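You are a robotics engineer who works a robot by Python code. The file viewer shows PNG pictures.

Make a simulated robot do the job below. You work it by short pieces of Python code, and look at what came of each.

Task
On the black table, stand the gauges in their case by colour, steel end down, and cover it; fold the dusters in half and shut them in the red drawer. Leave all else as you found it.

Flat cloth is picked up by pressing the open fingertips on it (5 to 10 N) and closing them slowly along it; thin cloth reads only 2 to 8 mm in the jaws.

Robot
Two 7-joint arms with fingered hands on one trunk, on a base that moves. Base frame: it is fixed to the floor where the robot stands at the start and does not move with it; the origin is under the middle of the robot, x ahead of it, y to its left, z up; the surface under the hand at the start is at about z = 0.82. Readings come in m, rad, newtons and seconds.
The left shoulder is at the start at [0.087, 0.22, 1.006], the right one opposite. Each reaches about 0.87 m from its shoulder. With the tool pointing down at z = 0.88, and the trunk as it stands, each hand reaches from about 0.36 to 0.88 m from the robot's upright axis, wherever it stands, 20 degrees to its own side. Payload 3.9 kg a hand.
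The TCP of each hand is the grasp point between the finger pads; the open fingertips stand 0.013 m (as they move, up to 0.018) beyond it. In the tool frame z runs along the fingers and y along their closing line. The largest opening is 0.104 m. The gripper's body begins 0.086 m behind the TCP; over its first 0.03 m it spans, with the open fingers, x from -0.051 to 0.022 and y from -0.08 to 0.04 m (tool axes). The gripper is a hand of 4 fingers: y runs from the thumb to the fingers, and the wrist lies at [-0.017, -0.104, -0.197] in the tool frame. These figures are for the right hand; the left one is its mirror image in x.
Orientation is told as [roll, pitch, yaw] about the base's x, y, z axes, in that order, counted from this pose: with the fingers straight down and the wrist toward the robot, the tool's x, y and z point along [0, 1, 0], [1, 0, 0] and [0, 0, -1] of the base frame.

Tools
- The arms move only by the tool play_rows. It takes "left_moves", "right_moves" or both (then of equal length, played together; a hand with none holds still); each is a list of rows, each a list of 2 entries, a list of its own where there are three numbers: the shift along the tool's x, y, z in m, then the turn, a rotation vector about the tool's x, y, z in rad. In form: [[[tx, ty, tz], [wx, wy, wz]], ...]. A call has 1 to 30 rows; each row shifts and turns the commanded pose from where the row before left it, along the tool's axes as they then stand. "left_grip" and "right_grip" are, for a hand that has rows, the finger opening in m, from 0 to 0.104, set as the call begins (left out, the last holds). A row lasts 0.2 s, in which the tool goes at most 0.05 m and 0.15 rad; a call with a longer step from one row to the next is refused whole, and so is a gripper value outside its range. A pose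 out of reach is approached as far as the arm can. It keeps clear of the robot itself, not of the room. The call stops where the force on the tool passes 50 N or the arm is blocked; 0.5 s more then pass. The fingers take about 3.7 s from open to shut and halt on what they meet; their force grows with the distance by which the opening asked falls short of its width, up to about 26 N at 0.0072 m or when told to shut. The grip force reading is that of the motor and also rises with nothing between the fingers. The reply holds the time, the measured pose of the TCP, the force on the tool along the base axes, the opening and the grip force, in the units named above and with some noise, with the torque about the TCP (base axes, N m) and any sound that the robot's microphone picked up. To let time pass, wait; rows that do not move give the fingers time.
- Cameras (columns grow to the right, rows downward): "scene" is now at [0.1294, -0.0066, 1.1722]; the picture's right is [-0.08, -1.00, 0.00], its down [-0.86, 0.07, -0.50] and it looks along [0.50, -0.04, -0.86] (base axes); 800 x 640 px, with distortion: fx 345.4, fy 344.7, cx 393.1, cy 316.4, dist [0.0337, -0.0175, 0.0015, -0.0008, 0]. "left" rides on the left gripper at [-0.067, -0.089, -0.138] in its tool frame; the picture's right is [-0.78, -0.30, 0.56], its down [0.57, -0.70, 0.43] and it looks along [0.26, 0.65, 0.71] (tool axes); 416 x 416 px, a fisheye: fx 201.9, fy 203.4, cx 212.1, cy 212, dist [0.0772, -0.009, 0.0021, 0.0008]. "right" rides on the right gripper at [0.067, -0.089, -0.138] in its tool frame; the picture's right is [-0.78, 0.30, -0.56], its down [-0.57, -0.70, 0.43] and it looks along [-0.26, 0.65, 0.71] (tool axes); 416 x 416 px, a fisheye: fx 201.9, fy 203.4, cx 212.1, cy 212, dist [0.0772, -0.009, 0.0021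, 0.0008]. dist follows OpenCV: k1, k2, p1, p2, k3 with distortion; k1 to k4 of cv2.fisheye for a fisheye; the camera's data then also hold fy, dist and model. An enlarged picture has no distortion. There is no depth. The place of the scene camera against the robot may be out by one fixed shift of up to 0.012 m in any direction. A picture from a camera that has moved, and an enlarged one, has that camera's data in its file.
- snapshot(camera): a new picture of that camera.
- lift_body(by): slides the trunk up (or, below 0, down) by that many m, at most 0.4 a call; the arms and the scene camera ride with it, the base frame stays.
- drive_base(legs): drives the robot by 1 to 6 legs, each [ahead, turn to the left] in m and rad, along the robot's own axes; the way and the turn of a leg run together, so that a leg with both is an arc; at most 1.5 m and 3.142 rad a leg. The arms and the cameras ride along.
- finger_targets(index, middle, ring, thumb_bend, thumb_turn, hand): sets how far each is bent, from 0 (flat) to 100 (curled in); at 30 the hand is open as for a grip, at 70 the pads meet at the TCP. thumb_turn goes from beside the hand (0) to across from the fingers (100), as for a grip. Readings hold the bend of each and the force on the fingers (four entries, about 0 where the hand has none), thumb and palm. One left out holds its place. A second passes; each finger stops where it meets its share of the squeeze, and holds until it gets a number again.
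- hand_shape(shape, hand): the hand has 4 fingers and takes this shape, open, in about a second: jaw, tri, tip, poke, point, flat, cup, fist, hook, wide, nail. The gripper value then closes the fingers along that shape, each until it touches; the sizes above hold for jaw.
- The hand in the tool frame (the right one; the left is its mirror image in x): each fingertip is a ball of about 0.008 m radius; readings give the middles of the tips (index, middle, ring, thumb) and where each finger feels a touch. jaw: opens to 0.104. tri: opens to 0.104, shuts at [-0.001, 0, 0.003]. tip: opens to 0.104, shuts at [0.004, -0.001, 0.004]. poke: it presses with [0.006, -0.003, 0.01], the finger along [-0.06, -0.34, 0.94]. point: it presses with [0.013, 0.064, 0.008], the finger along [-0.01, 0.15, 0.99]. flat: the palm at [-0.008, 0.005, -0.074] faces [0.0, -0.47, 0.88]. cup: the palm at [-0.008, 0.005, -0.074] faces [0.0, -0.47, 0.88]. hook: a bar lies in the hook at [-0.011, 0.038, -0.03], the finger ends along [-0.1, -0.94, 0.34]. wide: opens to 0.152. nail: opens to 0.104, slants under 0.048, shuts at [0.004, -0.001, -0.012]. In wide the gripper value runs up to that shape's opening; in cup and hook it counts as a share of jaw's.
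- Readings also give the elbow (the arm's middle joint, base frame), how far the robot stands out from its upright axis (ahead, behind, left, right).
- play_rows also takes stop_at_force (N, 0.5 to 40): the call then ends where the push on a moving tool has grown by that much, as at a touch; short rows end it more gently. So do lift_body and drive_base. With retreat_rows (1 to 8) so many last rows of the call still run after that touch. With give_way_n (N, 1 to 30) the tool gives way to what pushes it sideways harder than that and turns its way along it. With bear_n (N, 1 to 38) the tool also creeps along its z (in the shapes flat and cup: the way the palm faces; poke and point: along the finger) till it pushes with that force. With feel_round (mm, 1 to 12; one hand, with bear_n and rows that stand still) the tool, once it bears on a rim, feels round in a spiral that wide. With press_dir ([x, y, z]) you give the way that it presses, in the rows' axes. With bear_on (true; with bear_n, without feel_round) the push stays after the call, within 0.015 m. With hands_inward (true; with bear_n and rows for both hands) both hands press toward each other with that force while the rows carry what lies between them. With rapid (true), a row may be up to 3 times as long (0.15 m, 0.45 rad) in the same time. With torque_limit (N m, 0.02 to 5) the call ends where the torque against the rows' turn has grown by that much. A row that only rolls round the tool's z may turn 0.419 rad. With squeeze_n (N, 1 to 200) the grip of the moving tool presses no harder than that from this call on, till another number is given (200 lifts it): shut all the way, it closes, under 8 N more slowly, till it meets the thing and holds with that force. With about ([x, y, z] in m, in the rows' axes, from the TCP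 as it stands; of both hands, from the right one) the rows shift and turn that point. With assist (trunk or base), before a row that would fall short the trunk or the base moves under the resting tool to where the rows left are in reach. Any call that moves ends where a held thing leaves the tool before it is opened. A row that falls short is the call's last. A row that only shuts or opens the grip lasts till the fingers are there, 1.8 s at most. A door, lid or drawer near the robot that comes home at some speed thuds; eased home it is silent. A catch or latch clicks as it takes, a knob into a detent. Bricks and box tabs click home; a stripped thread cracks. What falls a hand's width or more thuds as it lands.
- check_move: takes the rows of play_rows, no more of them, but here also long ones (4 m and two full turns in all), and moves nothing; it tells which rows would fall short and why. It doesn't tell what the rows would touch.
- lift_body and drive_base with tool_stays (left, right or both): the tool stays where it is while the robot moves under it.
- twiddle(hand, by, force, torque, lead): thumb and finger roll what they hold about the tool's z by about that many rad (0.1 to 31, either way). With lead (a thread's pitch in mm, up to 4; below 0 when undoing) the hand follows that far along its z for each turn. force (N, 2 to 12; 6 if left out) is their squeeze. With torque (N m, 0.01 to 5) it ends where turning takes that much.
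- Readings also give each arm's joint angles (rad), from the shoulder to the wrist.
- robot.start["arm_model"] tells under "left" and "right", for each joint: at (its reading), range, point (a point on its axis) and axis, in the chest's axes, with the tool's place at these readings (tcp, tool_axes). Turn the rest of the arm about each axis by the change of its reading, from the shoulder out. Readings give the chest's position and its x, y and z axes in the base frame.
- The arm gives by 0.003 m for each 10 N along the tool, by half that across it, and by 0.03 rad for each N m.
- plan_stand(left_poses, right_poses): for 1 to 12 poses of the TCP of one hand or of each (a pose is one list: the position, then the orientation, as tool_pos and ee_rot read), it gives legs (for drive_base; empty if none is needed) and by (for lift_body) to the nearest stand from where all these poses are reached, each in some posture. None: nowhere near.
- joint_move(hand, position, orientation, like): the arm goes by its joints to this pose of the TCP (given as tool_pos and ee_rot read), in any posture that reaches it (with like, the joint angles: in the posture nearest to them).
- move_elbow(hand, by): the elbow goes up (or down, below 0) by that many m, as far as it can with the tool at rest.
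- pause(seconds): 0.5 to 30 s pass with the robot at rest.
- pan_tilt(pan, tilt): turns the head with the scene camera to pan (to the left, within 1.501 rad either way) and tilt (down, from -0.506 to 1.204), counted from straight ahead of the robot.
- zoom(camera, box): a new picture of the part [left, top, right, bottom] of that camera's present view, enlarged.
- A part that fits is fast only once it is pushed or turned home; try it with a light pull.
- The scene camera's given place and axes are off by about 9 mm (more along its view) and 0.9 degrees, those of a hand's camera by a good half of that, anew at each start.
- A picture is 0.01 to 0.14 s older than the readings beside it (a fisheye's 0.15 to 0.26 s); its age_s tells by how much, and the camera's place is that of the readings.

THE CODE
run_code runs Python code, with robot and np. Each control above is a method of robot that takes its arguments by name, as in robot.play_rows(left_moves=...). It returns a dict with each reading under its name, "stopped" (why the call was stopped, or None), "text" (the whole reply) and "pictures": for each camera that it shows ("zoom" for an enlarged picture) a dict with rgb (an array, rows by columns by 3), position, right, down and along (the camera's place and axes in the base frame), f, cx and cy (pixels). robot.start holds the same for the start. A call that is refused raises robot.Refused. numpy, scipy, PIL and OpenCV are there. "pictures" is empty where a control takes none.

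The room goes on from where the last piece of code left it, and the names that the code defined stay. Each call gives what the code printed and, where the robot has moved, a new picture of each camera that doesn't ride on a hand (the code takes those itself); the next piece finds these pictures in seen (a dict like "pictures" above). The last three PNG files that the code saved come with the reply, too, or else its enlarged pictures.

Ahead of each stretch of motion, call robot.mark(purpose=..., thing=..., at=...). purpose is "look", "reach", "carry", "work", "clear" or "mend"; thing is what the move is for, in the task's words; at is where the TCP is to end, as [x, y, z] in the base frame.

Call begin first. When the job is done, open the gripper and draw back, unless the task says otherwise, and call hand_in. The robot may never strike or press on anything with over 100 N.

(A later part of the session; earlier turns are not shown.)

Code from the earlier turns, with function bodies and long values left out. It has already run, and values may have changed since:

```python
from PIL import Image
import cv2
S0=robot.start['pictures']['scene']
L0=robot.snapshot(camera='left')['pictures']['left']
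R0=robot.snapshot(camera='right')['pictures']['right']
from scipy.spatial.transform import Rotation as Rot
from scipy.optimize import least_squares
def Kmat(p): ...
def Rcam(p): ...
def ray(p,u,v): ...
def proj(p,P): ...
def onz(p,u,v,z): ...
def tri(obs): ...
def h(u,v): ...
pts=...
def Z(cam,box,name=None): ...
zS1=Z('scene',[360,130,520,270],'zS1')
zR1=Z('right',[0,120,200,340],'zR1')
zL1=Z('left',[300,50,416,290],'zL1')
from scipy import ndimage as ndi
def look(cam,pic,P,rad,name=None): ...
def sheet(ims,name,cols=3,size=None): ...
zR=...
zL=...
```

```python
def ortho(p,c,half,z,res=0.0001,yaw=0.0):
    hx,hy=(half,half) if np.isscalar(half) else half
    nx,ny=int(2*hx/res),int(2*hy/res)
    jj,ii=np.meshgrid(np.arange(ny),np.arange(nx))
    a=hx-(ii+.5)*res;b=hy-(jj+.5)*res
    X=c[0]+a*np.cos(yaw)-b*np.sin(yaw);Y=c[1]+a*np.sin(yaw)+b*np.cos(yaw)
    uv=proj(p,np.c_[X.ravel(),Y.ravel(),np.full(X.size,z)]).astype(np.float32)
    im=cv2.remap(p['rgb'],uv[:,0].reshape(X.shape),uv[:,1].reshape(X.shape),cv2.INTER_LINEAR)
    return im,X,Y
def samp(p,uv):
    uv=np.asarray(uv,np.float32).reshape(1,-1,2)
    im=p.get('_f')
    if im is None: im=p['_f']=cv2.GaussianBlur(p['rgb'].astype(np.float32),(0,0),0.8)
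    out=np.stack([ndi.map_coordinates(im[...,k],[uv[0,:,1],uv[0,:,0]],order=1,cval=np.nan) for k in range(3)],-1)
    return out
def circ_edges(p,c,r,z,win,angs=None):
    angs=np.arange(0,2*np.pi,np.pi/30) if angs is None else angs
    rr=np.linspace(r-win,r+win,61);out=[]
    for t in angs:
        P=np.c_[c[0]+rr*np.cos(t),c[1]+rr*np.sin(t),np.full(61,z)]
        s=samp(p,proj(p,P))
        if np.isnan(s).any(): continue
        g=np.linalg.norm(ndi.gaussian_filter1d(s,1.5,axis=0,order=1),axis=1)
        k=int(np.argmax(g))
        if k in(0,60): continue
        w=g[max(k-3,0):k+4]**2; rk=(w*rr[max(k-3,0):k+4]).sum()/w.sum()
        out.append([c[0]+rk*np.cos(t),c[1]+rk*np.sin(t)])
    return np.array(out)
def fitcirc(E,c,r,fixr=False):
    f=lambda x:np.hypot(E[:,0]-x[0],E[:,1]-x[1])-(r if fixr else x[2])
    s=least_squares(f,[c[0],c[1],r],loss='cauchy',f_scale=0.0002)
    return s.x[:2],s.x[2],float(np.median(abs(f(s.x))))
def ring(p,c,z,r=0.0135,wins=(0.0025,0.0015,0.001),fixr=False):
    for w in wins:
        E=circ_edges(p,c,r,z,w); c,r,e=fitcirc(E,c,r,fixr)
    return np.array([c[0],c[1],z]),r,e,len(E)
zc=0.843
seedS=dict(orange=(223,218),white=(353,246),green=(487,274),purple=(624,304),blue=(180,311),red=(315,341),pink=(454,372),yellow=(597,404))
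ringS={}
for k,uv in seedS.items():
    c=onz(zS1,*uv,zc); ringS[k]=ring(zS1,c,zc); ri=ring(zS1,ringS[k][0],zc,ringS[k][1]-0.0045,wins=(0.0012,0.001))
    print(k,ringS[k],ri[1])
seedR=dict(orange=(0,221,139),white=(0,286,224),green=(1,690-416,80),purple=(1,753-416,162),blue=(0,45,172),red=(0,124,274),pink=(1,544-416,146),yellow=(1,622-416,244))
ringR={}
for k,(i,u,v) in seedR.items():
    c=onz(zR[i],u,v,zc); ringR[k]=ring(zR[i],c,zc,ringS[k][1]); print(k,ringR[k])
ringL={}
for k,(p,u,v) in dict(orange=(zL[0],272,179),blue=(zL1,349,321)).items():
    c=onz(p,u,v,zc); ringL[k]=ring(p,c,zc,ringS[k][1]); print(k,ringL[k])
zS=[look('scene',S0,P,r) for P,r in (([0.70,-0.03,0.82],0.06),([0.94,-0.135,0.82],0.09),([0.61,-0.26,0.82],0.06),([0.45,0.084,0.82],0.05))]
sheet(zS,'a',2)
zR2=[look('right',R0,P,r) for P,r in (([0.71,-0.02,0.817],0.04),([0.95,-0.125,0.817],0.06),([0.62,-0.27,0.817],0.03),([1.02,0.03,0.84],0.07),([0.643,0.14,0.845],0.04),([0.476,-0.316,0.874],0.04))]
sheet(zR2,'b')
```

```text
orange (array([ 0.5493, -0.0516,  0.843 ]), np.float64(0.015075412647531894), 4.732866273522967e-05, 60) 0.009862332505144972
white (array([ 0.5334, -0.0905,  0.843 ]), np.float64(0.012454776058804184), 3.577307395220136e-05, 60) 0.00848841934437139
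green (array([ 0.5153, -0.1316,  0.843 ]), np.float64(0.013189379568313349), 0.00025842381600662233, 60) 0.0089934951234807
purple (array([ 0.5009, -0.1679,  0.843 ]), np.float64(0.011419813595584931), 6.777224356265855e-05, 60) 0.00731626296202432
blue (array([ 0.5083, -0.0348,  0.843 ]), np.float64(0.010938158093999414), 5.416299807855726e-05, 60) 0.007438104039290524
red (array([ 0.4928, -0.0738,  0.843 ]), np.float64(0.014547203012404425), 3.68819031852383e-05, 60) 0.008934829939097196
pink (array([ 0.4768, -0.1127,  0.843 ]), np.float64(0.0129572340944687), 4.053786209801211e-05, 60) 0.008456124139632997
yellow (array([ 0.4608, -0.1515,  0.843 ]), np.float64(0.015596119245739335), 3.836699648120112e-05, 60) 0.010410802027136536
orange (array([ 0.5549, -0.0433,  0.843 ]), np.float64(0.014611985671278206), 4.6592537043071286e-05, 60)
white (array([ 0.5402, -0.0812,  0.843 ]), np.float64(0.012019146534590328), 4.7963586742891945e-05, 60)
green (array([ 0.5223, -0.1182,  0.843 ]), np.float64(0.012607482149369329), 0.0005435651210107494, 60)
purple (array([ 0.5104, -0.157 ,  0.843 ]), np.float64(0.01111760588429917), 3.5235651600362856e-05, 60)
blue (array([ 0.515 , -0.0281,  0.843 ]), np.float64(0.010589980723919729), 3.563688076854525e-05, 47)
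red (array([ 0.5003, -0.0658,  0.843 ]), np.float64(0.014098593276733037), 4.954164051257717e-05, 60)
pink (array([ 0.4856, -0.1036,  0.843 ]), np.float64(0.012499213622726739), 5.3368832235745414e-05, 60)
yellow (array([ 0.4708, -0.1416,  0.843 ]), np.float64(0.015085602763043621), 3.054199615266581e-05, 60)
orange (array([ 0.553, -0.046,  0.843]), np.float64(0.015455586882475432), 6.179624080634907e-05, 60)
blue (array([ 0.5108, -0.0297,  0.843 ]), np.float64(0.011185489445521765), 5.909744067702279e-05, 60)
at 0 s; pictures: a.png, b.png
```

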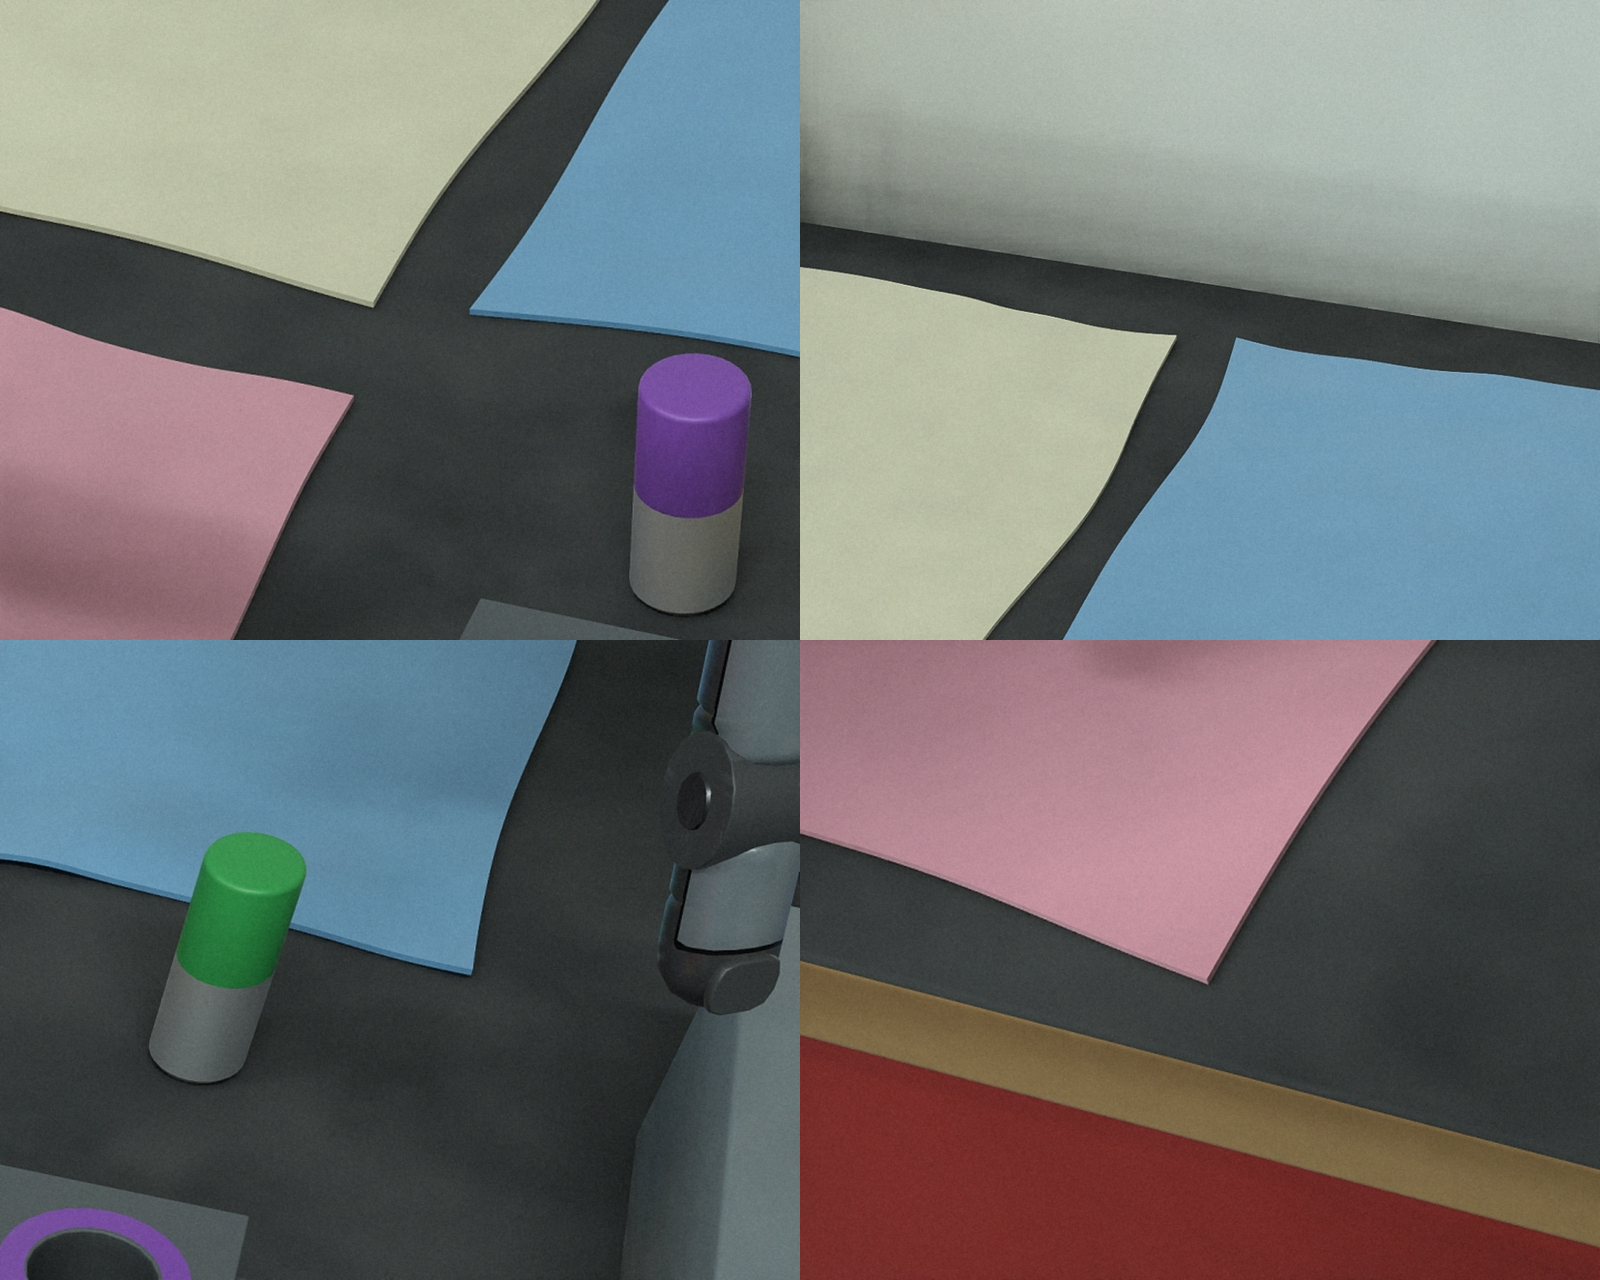

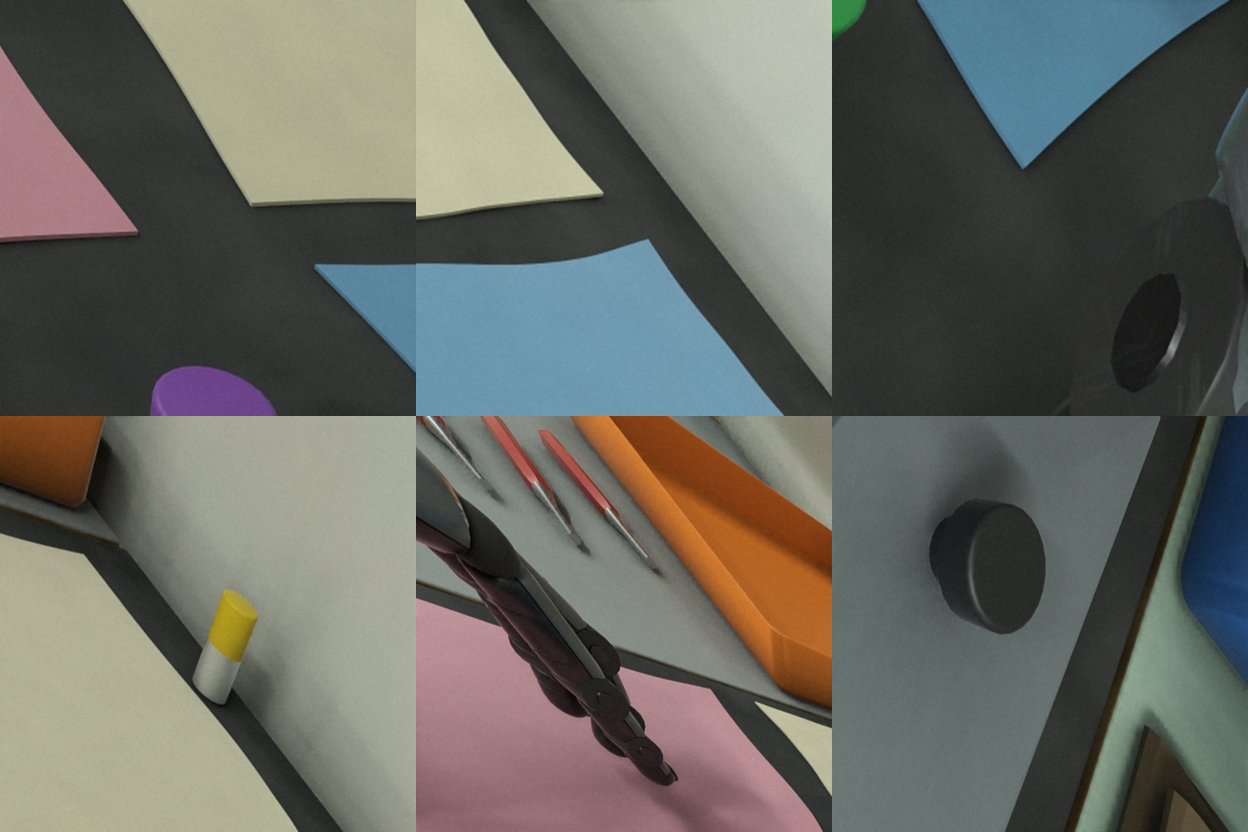

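```python
rout=dict(orange=.0151,white=.0175,green=.0156,purple=.0164,blue=.016,red=.0145,pink=.018,yellow=.0156)
for k,uv in seedS.items():
    c=ringS[k][0] if k!='green' else np.array([0.517,-0.1292,zc]); ringS[k]=ring(zS1,c,zc,rout[k],wins=(.0012,.001)); print(k,ringS[k])
for k,(i,u,v) in seedR.items():
    c=ringR[k][0] if k!='green' else np.array([0.5252,-0.119,zc]); ringR[k]=ring(zR[i],c,zc,rout[k]*.968,wins=(.0012,.001)); print(k,ringR[k])
def camdir(p,P=None,uv=None):
    d=(np.array(P)-p['position']) if P is not None else ray(p,*uv)[1]
    d=d/np.linalg.norm(d); return Rcam(p).T@d
OBS=[] # (point, cam, view position, view R, dir in camera)
def add(name,cam,p,P=None,uv=None,sig=0.0006): OBS.append((name,cam,np.array(p['position']),Rcam(p),camdir(p,P,uv),sig))
for k in ringS: add('h_'+k,'scene',zS1,P=ringS[k][0],sig=.0003); add('h_'+k,'right',R0,P=ringR[k][0],sig=.0004)
for k in ringL: add('h_'+k,'left',L0,P=ringL[k][0],sig=.0005)
for n,i,u,v in (('pinkFR',0,353,395),('creamNR',0,373,302),('blueNL',0,470,310),('creamFR',1,376,336),('blueFL',1,436,338),('blueNR',2,471,329),('pinkNR',3,407,339)): add('c_'+n,'scene',zS[i],uv=(u,v))
for n,i,u,v in (('pinkFR',0,137,232),('creamNR',0,252,203),('blueNL',0,314,264),('creamFR',1,603-416,193),('blueFL',1,649-416,239),('blueNR',2,1023-832,166)): add('c_'+n,'right',zR2[i],uv=(u,v),sig=.001)
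for n,i,u,v in (('pinkFR',2,995-832,297),('creamNR',2,938-832,229),('blueNL',2,1020-832,170),('creamFR',5,971-832,679-416),('blueFL',5,1022-832,630-416)): add('c_'+n,'left',zL[i],uv=(u,v),sig=.001)
add('c_pinkNR','left',L0,uv=h(669,761),sig=.004)
add('c_pinkNL','left',L0,uv=h(241,701),sig=.004);add('c_pinkNL','scene',S0,uv=h(293,409),sig=.003)
# fingertips: middle finger ball centres (rough)
def Rtool(rpy): return Rot.from_euler('xyz',rpy).as_matrix()@np.array([[0,1,0],[1,0,0],[0,0,-1.]]).T
st=robot.start
def tipsW(st,hd): return np.array(st[hd+'_tool_pos'])+np.array(st[hd+'_fingertips'])@Rtool(st[hd+'_ee_rot']).T
print(proj(zR[4],tipsW(st,'right'))+[416,416]); print(proj(zR[5],tipsW(st,'right'))+[832,416]);print(proj(zL[3],tipsW(st,'left'))+[0,416]);print(proj(zL[4],tipsW(st,'left'))+[416,416])
names=sorted(set(o[0] for o in OBS)); cams=['scene','right','left']
def solve():
    X0=[]
    for n in names:
        o=[o for o in OBS if o[0]==n][0]; d=o[3]@o[4]; z=.843 if n[0]=='h' else .818; X0+=list(o[2]+d*(z-o[2][2])/d[2])
    def f(x):
        C=x[:18].reshape(3,6);zh,zcl=x[18:20];P=x[20:].reshape(-1,3);r=[]
        for n,cam,o,R,d,sig in OBS:
            c=C[cams.index(cam)];oo=o+R@c[:3];dd=R@Rot.from_rotvec(c[3:]).apply(d);v=P[names.index(n)]-oo;v/=np.linalg.norm(v)
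            r+=list((v-dd)/sig)
        for c,(sp,sr) in zip(C,((.007,.009),(.0035,.006),(.0035,.006))): r+=list(c[:3]/sp)+list(c[3:]/sr)
        for n,p in zip(names,P): r.append((p[2]-zh)/.0001 if n[0]=='h' else (p[2]-zcl)/.0004)
        return np.array(r)
    s=least_squares(f,np.r_[np.zeros(18),.843,.818,X0]);return s
s=solve();print(s.cost,s.x[:18].reshape(3,6),s.x[18:20])
PT=dict(zip(names,s.x[20:].reshape(-1,3)))
for k,v in PT.items(): print(k,v)
```

```text
orange (array([ 0.5493, -0.0516,  0.843 ]), np.float64(0.015076949811567129), 4.999643624427775e-05, 60)
white (array([ 0.5333, -0.0905,  0.843 ]), np.float64(0.017626929665226047), 4.719311871575517e-05, 60)
green (array([ 0.5174, -0.1293,  0.843 ]), np.float64(0.016025209771456425), 6.145365571578673e-05, 60)
purple (array([ 0.5014, -0.1682,  0.843 ]), np.float64(0.01703359318568058), 4.398092247978255e-05, 60)
blue (array([ 0.5088, -0.0349,  0.843 ]), np.float64(0.01656717181276943), 4.26340454036684e-05, 60)
red (array([ 0.4928, -0.0738,  0.843 ]), np.float64(0.014549610043804026), 3.6357834264859334e-05, 60)
pink (array([ 0.4767, -0.1126,  0.843 ]), np.float64(0.018131199810091217), 4.443717411276374e-05, 60)
yellow (array([ 0.4608, -0.1515,  0.843 ]), np.float64(0.015594912813576776), 3.466999823845997e-05, 60)
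orange (array([ 0.5549, -0.0433,  0.843 ]), np.float64(0.01461106277582238), 4.9292631344241035e-05, 60)
white (array([ 0.5402, -0.0812,  0.843 ]), np.float64(0.017112918442365642), 3.442536453679597e-05, 60)
green (array([ 0.5254, -0.1191,  0.843 ]), np.float64(0.015596511357238031), 3.5167949056565985e-05, 60)
purple (array([ 0.5106, -0.157 ,  0.843 ]), np.float64(0.01658559507849614), 4.8565837999359554e-05, 60)
blue (array([ 0.5151, -0.0279,  0.843 ]), np.float64(0.01604558538081397), 5.153395968803681e-05, 41)
red (array([ 0.5003, -0.0658,  0.843 ]), np.float64(0.014100523057330542), 3.560334899352369e-05, 60)
pink (array([ 0.4856, -0.1037,  0.843 ]), np.float64(0.01755297646199261), 3.8048097193535066e-05, 60)
yellow (array([ 0.4708, -0.1416,  0.843 ]), np.float64(0.015087431842083169), 3.259089371327687e-05, 60)
[[ 613.7535  569.3419]
 [ 731.4558  652.2384]
 [ 851.4165  731.8232]
 [ 405.5153 1434.2444]]
[[1172.495   116.8229]
 [1235.5644  161.2421]
 [1299.844   203.8867]
 [1060.9129  580.2711]]
[[ 342.3504  535.4195]
 [ 222.8607  635.6905]
 [  92.8352  714.999 ]
 [ 577.6661 1454.9011]]
[[484.3897 111.9198]
 [422.0431 164.2387]
 [354.1991 205.6198]
 [607.1714 591.6818]]
10.327108795133784 [[-0.0022 -0.002   0.0068  0.0037 -0.0094 -0.0178]
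 [ 0.0022  0.0013 -0.0058 -0.0016 -0.0038 -0.0014]
 [ 0.0008 -0.0001  0.0045 -0.0029  0.0038  0.0111]] [0.8435 0.8143]
c_blueFL [ 0.9597 -0.1323  0.8144]
c_blueNL [ 0.7203 -0.0327  0.8142]
c_blueNR [ 0.6255 -0.2671  0.8145]
c_creamFR [ 0.9622 -0.1108  0.8143]
c_creamNR [ 0.7241 -0.0119  0.8141]
c_pinkFR [ 0.6903 -0.0066  0.8143]
c_pinkNL [0.5494 0.3261 0.8143]
c_pinkNR [0.4544 0.0921 0.8143]
h_blue [ 0.5112 -0.0255  0.8435]
h_green [ 0.5217 -0.1187  0.8435]
h_orange [ 0.5518 -0.0413  0.8435]
h_pink [ 0.4811 -0.103   0.8435]
h_purple [ 0.5067 -0.1574  0.8435]
h_red [ 0.4961 -0.0643  0.8435]
h_white [ 0.5368 -0.08    0.8435]
h_yellow [ 0.4661 -0.1417  0.8435]
at 0 s; pictures: none, as the robot has not moved
```

```python
CAL={c:s.x[:18].reshape(3,6)[i].copy() for i,c in enumerate(cams)}
def fix(p,cam):
    q=dict(p);R=Rcam(p);c=CAL[cam];q['position']=np.array(p['position'])+R@c[:3];R2=R@Rot.from_rotvec(c[3:]).as_matrix()
    q['right'],q['down'],q['along']=R2.T;q['raw']=p;q['cam']=cam;return q
def snap(cam): return fix(robot.snapshot(camera=cam)['pictures'][cam],cam)
def lk(cam,pic,P,rad,name=None): return fix(look(cam,pic,P,rad,name),cam)
Sf=fix(S0,'scene');Rf=fix(R0,'right');Lf=fix(L0,'left')
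ZT=0.8128
for k,uv in dict(tNL=(264,427),tNR=(1393,718),tFL=(612,63),tFR=(1327,170),white=(1180,278),blueg=(1203,232),red=(1214,170),yellow=(696,85),orange=(871,522),purple=(832,324),green=(1006,335),
   covNL=(1101,527),covNR=(1270,563),creamFL=(616,82),gNL=(1432,910),gNR=(1598,955)).items():
    P=onz(Sf,*h(*uv),ZT);print(k,P,'n,t',np.round([P[0]*np.cos(-.38)+P[1]*np.sin(-.38),-P[0]*np.sin(-.38)+P[1]*np.cos(-.38)],3))
zg={k:lk('scene',Sf,P,r) for k,(P,r) in dict(orange=([.43,-.09,.835],.045),far=([.73,-.42,.835],.12),yellow=([1.03,.04,.835],.08),cover=([.47,-.31,.84],.11)).items()}
sheet(list(zg.values()),'a',2)
zh_=fix(Z('scene',[300,270,460,360],'b'),'scene')
```

```text
tNL [0.5348 0.3427 0.8128] n,t [0.37  0.517]
tNR [ 0.27   -0.3464  0.8128] n,t [ 0.379 -0.222]
tFL [1.1037 0.1355 0.8128] n,t [0.975 0.535]
tFR [ 0.8332 -0.5697  0.8128] n,t [ 0.985 -0.22 ]
white [ 0.6713 -0.3686  0.8128] n,t [ 0.76  -0.093]
blueg [ 0.7365 -0.412   0.8128] n,t [ 0.837 -0.109]
red [ 0.839  -0.4603  0.8128] n,t [ 0.95  -0.116]
yellow [1.0456 0.0405 0.8128] n,t [0.956 0.425]
orange [ 0.4245 -0.0776  0.8128] n,t [0.423 0.085]
purple [ 0.6294 -0.0707  0.8128] n,t [0.611 0.168]
green [ 0.6072 -0.207   0.8128] n,t [0.641 0.033]
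covNL [ 0.4114 -0.2264  0.8128] n,t [ 0.466 -0.058]
covNR [ 0.3767 -0.3229  0.8128] n,t [ 0.47 -0.16]
creamFL [1.0569 0.1281 0.8128] n,t [0.934 0.511]
gNL [ 0.1726 -0.3154  0.8128] n,t [ 0.277 -0.229]
gNR [ 0.1483 -0.3839  0.8128] n,t [ 0.28  -0.302]
at 0 s; pictures: a.png, b.png
```

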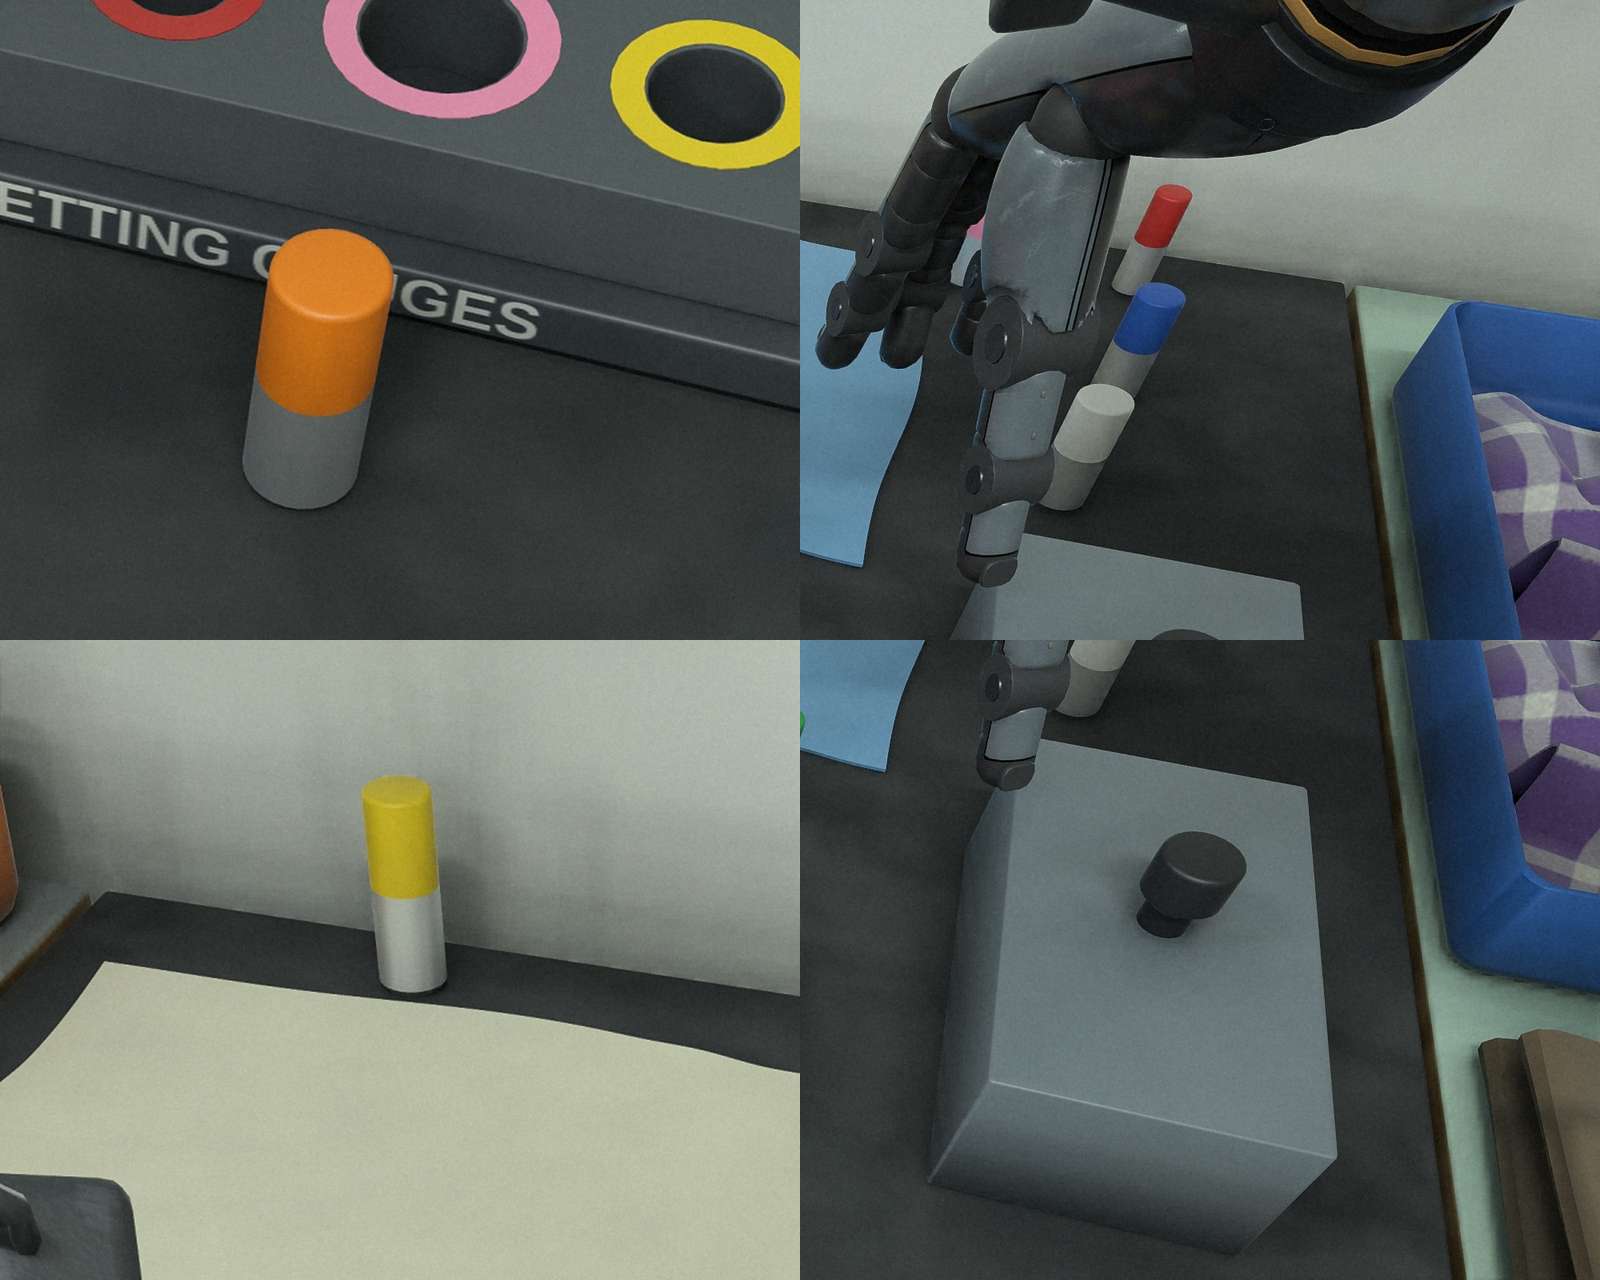

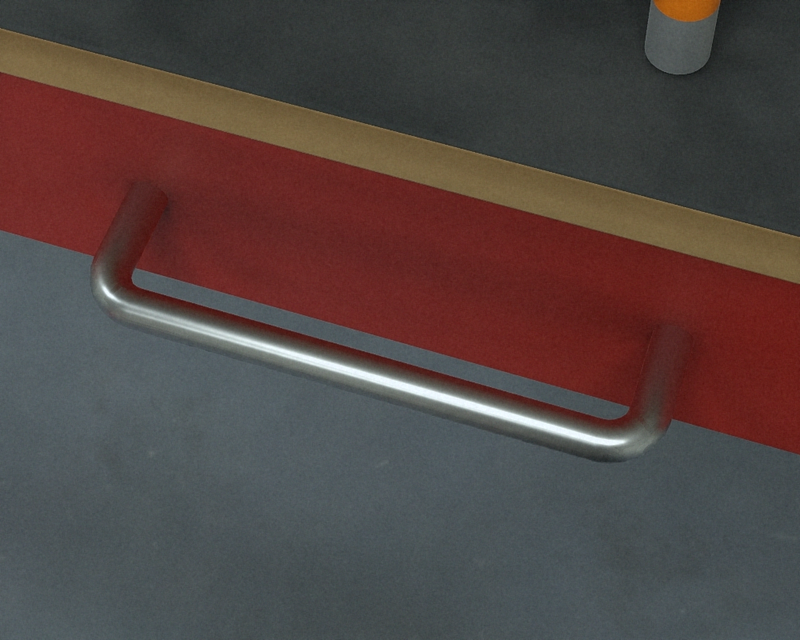

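```python
def cyl_pts(p,b,a,r,H,parts='sbt',rng=(0.12,0.88)):
    # silhouette sample points and outward dirs for cylinder base b, axis a
    o=p['position'];v=o-b;v=v-a*(v@a);D=np.linalg.norm(v);e1=v/D;e2=np.cross(a,e1);t0=np.arccos(r/D);out=[]
    rad=lambda t:e1*np.cos(t)+e2*np.sin(t)
    if 's' in parts:
        for sg in(1,-1):
            for f in np.linspace(*rng,12): out.append((b+a*H*f+r*rad(sg*t0),rad(sg*t0)))
    if 'b' in parts:
        for t in np.linspace(-1.0,1.0,11): out.append((b+a*0.0004+(r-0.0002)*rad(t),rad(t)*.7-a*.7))
    if 't' in parts:
        for t in np.linspace(np.pi-1.0,np.pi+1.0,11): out.append((b+a*(H-0.0003)+(r-0.0003)*rad(t),rad(t)*.7+a*.7))
    if 'm' in parts:
        for t in np.linspace(-1.0,1.0,11): out.append((b+a*H*.5+r*rad(t),-a))
    return np.array([q[0] for q in out]),np.array([q[1] for q in out])
def edge_search(p,P,N,win):
    uv=proj(p,P);n=proj(p,P+N*0.001)-uv;sc=np.linalg.norm(proj(p,P+Rcam(p)[:,0]*0.001)-uv,axis=1);n/=np.linalg.norm(n,axis=1)[:,None]
    E=[];W=[]
    for q,nn,k in zip(uv,n,sc):
        w=max(win*1000*k,2.5);ss=np.linspace(-w,w,41);tt=np.array([-nn[1],nn[0]])
        sm=np.mean([samp(p,q+ss[:,None]*nn+d*tt) for d in(-1,0,1)],0)
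        if np.isnan(sm).any(): E.append(q);W.append(0);continue
        g=np.linalg.norm(np.gradient(sm,ss,axis=0),axis=1);gw=g*np.exp(-.5*(ss/w)**2);j=int(np.argmax(gw))
        ww=g[max(j-2,0):j+3]**2;E.append(q+nn*(ww*ss[max(j-2,0):j+3]).sum()/ww.sum());W.append(min(g[j]/4,1) if 0<j<40 else 0)
    return np.array(E),n,np.array(W),sc
def fit_cyl(ps,x0,free,parts='sbtm',wins=(.003,.0015,.0008,.0006),prior=None,rng=(0.12,0.88)):
    # x=[bx,by,bz,r,H,ax,ay]
    x=np.array(x0,float);free=list(free);pl=parts if isinstance(parts,list) else [parts]*len(ps)
    def geo(p,x,pa):
        a=np.array([x[5],x[6],1.]);a/=np.linalg.norm(a);return cyl_pts(p,x[:3],a,x[3],x[4],pa,rng)
    for w in wins:
        M=[edge_search(p,*geo(p,x,pa),w) for p,pa in zip(ps,pl)]
        def f(y):
            xx=x.copy();xx[free]=y;r=[]
            for p,pa,(E,n,W,sc) in zip(ps,pl,M): r+=list(((proj(p,geo(p,xx,pa)[0])-E)*n).sum(1)/sc*W)
            if prior is not None: r+=list(((xx-np.array(x0))/np.array(prior))[free]*0.15)
            return np.array(r)
        so=least_squares(f,x[free],loss='cauchy',f_scale=max(w*150,.1),x_scale=np.array([.001]*5+[.02]*2)[free]);x[free]=so.x
    ims=[]
    for p,pa in zip(ps,pl):
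        im=p['rgb'].copy();uv=proj(p,geo(p,x,pa)[0])
        for q in uv: cv2.circle(im,(int(round(q[0])),int(round(q[1]))),1 if im.shape[1]<500 else 2,(0,255,255),-1)
        ims.append(im)
    return x,float(np.median(abs(so.fun))),ims
G0=dict(orange=[.4245,-.0776],purple=[.6294,-.0707],green=[.6072,-.207],white=[.6713,-.3686],blue=[.7365,-.412],red=[.839,-.4603],yellow=[1.0456,.0405])
RG={k:ringS[k][1]*.985-.0065 for k in ringS}
GX={};ims=[]
for k,c in G0.items():
    p=lk('scene',Sf,[c[0],c[1],ZT+.025],.045)
    best=None
    for H in(.044,.05,.056):
        x,e,im=fit_cyl([p],[c[0],c[1],ZT,RG[k],H,0,0],[0,1,3,4])
        if best is None or e<best[1]: best=(x,e,im)
    GX[k]=best[0];print(k,best[0],round(best[1],3),'hole r',RG[k]+.001);ims+=best[2]
sheet(ims,'a',4,400)
```

```text
orange [ 0.4237 -0.0778  0.8128  0.0086  0.0417  0.      0.    ] 0.029 hole r 0.009350795564393624
purple [ 0.627  -0.0708  0.8128  0.0107  0.0446  0.      0.    ] 0.028 hole r 0.011278089287895376
code9:4: RuntimeWarning: invalid value encountered in arccos
  o=p['position'];v=o-b;v=v-a*(v@a);D=np.linalg.norm(v);e1=v/D;e2=np.cross(a,e1);t0=np.arccos(r/D);out=[]
green [ 0.605  -0.2056  0.8128  0.0097  0.0429  0.      0.    ] 0.03 hole r 0.01028483162488458
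white [ 0.6699 -0.3649  0.8128  0.0112  0.0523  0.      0.    ] 0.04 hole r 0.011862525720247659
blue [ 0.736  -0.4102  0.8128  0.01    0.0472  0.      0.    ] 0.034 hole r 0.01081866423557789
red [ 0.8348 -0.4578  0.8128  0.0081  0.0521  0.      0.    ] 0.053 hole r 0.008831365893146967
yellow [1.0449 0.0395 0.8128 0.0091 0.0505 0.     0.    ] 0.041 hole r 0.009860989121373124
at 0 s; pictures: a.png
```

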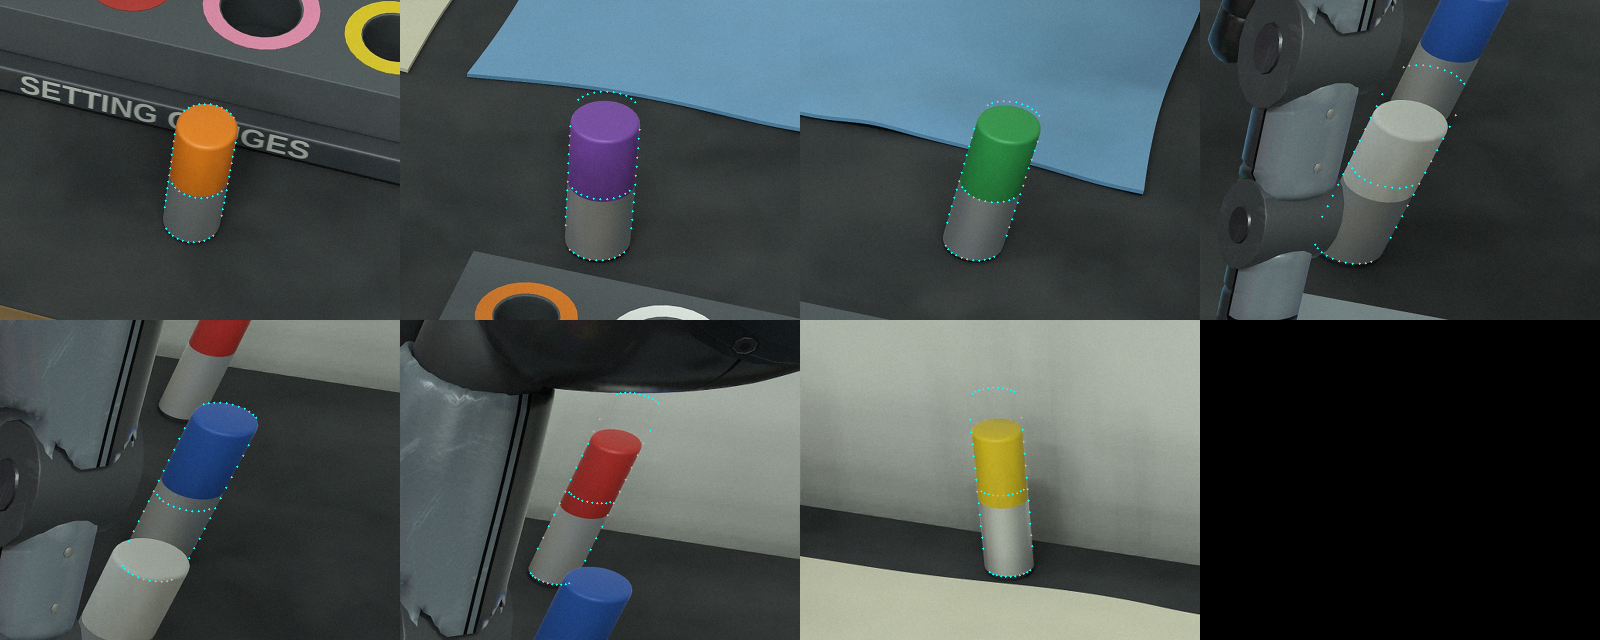

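```python
for k,c in G0.items():
    p=lk('scene',Sf,[c[0],c[1],ZT+.025],.045)
    x,e,im=fit_cyl([p],[*GX[k][:2],ZT,RG[k]+.0002,.0418,0,0],[0,1,3]);GX[k]=x;print(k,x[:4],round(e,3))
AM=robot.start['arm_model']
def fk(hd,q,full=False):
    m=AM[hd];R=np.eye(3);t=np.zeros(3);pts=[];axs=[]
    for i in range(7):
        a=np.array(m['axis'][i]);a=a/np.linalg.norm(a);p=np.array(m['point'][i]);pts.append(R@p+t);axs.append(R@a)
        Ri=Rot.from_rotvec(a*(q[i]-m['at'][i])).as_matrix();t=R@(p-Ri@p)+t;R=R@Ri
    P=R@np.array(m['tcp'])+t;T=R@np.array(m['tool_axes']).T
    return (P,T,np.array(pts),np.array(axs)) if full else (P,T)
def ik(hd,P,T,q0=None,wq=0.003):
    m=AM[hd];rg=np.array(m['range']);q0=np.array(m['at']) if q0 is None else np.array(q0);q0=np.clip(q0,rg[:,0]+.031,rg[:,1]-.031)
    def f(q):
        p,t=fk(hd,q);return np.r_[p-P,0.2*Rot.from_matrix(t@T.T).as_rotvec(),wq*(q-q0)]
    def J(q):
        p,t,pts,axs=fk(hd,q,True);return np.r_[np.cross(axs,p-pts).T,0.2*axs.T,wq*np.eye(7)]
    so=least_squares(f,q0,J,bounds=(rg[:,0]+.03,rg[:,1]-.03),max_nfev=60);return so.x,np.linalg.norm(so.fun[:6])
TY=-0.367
def nt2xy(n,t): return np.array([n*np.cos(TY)-t*np.sin(TY),n*np.sin(TY)+t*np.cos(TY)])
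def xy2nt(P): return np.array([P[0]*np.cos(TY)+P[1]*np.sin(TY),-P[0]*np.sin(TY)+P[1]*np.cos(TY)])
Rz=lambda a:Rot.from_euler('z',a).as_matrix()
def Rdown(yaw,tilt=0,tdir=None):
    # fingers down at yaw, then lean so that the fingers point toward heading tdir
    R=Rtool([0,0,yaw])
    if tilt: R=Rot.from_rotvec(-tilt*np.array([-np.sin(tdir),np.cos(tdir),0])).as_matrix()@R
    return R
def reach(hd,P,T,stand,zc=0.9976,q0=None):
    Rb=Rz(stand[2]);return ik(hd,Rb.T@(np.array(P)-[stand[0],stand[1],zc]),Rb.T@T,q0)
for k in GX: print(k,xy2nt(GX[k]))
for k in ringS: print('h',k,xy2nt(PT['h_'+k]))
for k in PT:
    if k[0]=='c': print(k,xy2nt(PT[k]))
tests=[('orange','right',GX['orange'][:2],.851,Rdown(TY)),('white','right',GX['white'][:2],.851,Rdown(TY)),('blue','right',GX['blue'][:2],.851,Rdown(TY)),
('red','right',GX['red'][:2],.851,Rdown(TY+np.pi/2,.5,TY)),('yellow','left',GX['yellow'][:2],.851,Rdown(TY-np.pi/2,.5,TY)),
('hblue','right',PT['h_blue'][:2],.86,Rdown(TY)),('hyel','right',PT['h_yellow'][:2],.86,Rdown(TY)),('hred_t','right',PT['h_red'][:2],.86,Rdown(TY+.8,.5,TY+.8-np.pi/2)),('hyelL_t','left',PT['h_yellow'][:2],.86,Rdown(TY-.9,.5,TY-.9+np.pi/2)),
('cover','right',[.476,-.31],.9,Rdown(TY-.3)),('cover2','right',[.509,-.091],.91,Rdown(TY+1.27))]
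for stand in [(0,0,0)]+[(*nt2xy(n,t),TY) for n,t in((.06,.1),(.1,.1),(.13,.12))]:
    print('stand',np.round(stand,3))
    for nm,hd,xy,z,T in tests:
        q,e=reach(hd,[*xy,z],T,stand);print('  ',nm,round(e,4),q.round(2))
```

```text
orange [ 0.4237 -0.0778  0.8128  0.0086] 0.032
purple [ 0.6269 -0.0708  0.8128  0.0107] 0.049
green [ 0.6049 -0.2055  0.8128  0.0096] 0.061
white [ 0.6698 -0.3648  0.8128  0.0112] 0.063
blue [ 0.7362 -0.4103  0.8128  0.01  ] 0.049
red [ 0.8346 -0.4577  0.8128  0.008 ] 0.091
yellow [1.0449 0.0395 0.8128 0.0091] 0.058
orange [0.4234 0.0794]
purple [0.6105 0.1589]
green [0.6383 0.0252]
white [ 0.7561 -0.1002]
blue [ 0.8344 -0.1188]
red [ 0.9433 -0.1278]
yellow [0.9611 0.4118]
h orange [0.5298 0.1595]
h white [0.5297 0.1179]
h green [0.5296 0.0764]
h purple [0.5295 0.0349]
h blue [0.4863 0.1596]
h red [0.4862 0.118 ]
h pink [0.486  0.0765]
h yellow [0.4859 0.035 ]
c_blueFL [0.9432 0.2209]
c_blueNL [0.6841 0.2279]
c_blueNR [ 0.6797 -0.0248]
c_creamFR [0.9379 0.2419]
c_creamNR [0.6801 0.2487]
c_pinkFR [0.6467 0.2415]
c_pinkNL [0.3959 0.5015]
c_pinkNR [0.3911 0.249 ]
stand [0 0 0]
   orange 0.0002 [ 1.18  0.96 -0.82  2.26 -2.15  1.98 -1.49]
   white 0.0 [ 0.87  1.17 -0.46  1.38 -2.19  1.36 -2.54]
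   blue 0.0001 [ 1.05  1.02 -0.5   0.94 -2.24  1.26 -2.78]
   red 0.0489 [ 1.58  0.72 -2.47  0.13 -2.83 -1.   -1.9 ]
   yellow 0.2011 [ 1.48  0.26 -0.73  0.36  1.59 -0.7  -1.88]
   hblue 0.0001 [ 1.2   0.69 -0.79  1.9  -2.36  1.98 -1.71]
   hyel 0.0001 [ 0.91  1.07 -0.52  2.22 -2.22  1.93 -1.8 ]
   hred_t 0.0001 [ 1.17  0.86 -0.81  2.11 -2.38  1.8  -2.55]
   hyelL_t 0.0 [ 1.35  0.56 -1.22  2.15  0.74 -1.31  0.46]
   cover 0.0001 [ 0.58  1.59 -0.18  2.12 -1.96  1.7  -1.86]
   cover2 0.029 [ 1.19  1.27 -0.82  1.94 -1.57  1.17 -2.97]
stand [ 0.092  0.072 -0.367]
   orange 0.0001 [ 1.14  0.79 -0.77  2.39 -2.18  1.98 -1.66]
   white 0.0001 [ 1.04  0.9  -0.57  1.34 -2.2   1.35 -2.69]
   blue 0.0002 [ 1.21  0.72 -0.57  0.86 -2.24  1.23 -2.93]
   red 0.0616 [ 1.66  0.44 -2.44  0.13 -2.83 -1.   -1.96]
   yellow 0.0794 [ 1.41  0.6  -0.61  0.36  1.58 -1.05 -1.84]
   hblue 0.0001 [ 1.22  0.51 -0.81  2.04 -2.36  1.98 -1.8 ]
   hyel 0.0001 [ 0.98  0.94 -0.6   2.3  -2.19  1.85 -1.93]
   hred_t 0.0001 [ 1.23  0.72 -0.87  2.23 -2.33  1.73 -2.62]
   hyelL_t 0.0 [ 1.33  0.66 -1.24  2.39  0.68 -1.66  0.84]
   cover 0.0 [ 0.8   1.33 -0.34  2.12 -2.03  1.71 -2.07]
   cover2 0.0468 [ 1.33  1.08 -0.91  2.03 -1.57  1.18 -2.97]
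stand [ 0.129  0.057 -0.367]
   orange 0.0002 [ 1.28  0.81 -0.87  2.47 -2.07  1.98 -1.46]
   white 0.0 [ 0.96  0.99 -0.55  1.53 -2.17  1.39 -2.6 ]
   blue 0.0001 [ 1.11  0.84 -0.57  1.13 -2.21  1.29 -2.81]
   red 0.0338 [ 1.67  0.46 -2.44  0.13 -2.83 -1.11 -1.95]
   yellow 0.0521 [ 1.41  0.62 -0.58  0.37  1.58 -1.17 -1.84]
   hblue 0.0001 [ 1.32  0.54 -0.9   2.12 -2.24  1.98 -1.62]
   hyel 0.0001 [ 0.98  0.94 -0.59  2.41 -2.15  1.92 -1.84]
   hred_t 0.0001 [ 1.26  0.69 -0.88  2.32 -2.32  1.82 -2.52]
   hyelL_t 0.0 [ 1.35  0.62 -1.26  2.48  0.68 -1.75  0.94]
   cover 0.0 [ 0.71  1.43 -0.24  2.25 -1.95  1.7  -2.  ]
   cover2 0.0334 [ 1.22  1.06 -0.77  2.11 -1.57  1.26 -2.97]
stand [ 0.164  0.065 -0.367]
   orange 0.0172 [ 1.48  0.86 -1.    2.48 -1.88  1.91 -1.32]
   white 0.0 [ 0.87  1.1  -0.49  1.66 -2.12  1.39 -2.58]
   blue 0.0001 [ 1.02  0.94 -0.54  1.29 -2.16  1.31 -2.78]
   red 0.0159 [ 1.67  0.5  -2.43  0.14 -2.83 -1.21 -1.97]
   yellow 0.0284 [ 1.42  0.61 -0.55  0.37  1.57 -1.25 -1.82]
   hblue 0.0002 [ 1.37  0.61 -0.93  2.23 -2.14  1.98 -1.51]
   hyel 0.0077 [ 1.07  1.1  -0.64  2.48 -1.99  1.84 -1.74]
   hred_t 0.0001 [ 1.25  0.73 -0.86  2.44 -2.28  1.87 -2.46]
   hyelL_t 0.0001 [ 1.41  0.52 -1.29  2.48  0.7  -1.82  1.04]
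   cover 0.0001 [ 0.43  1.46  0.06  2.33 -1.9   1.71 -2.05]
   cover2 0.0295 [ 1.08  1.06 -0.61  2.21 -1.57  1.36 -2.97]
at 0 s; pictures: 048_zoom.png, 049_zoom.png, 050_zoom.png
```

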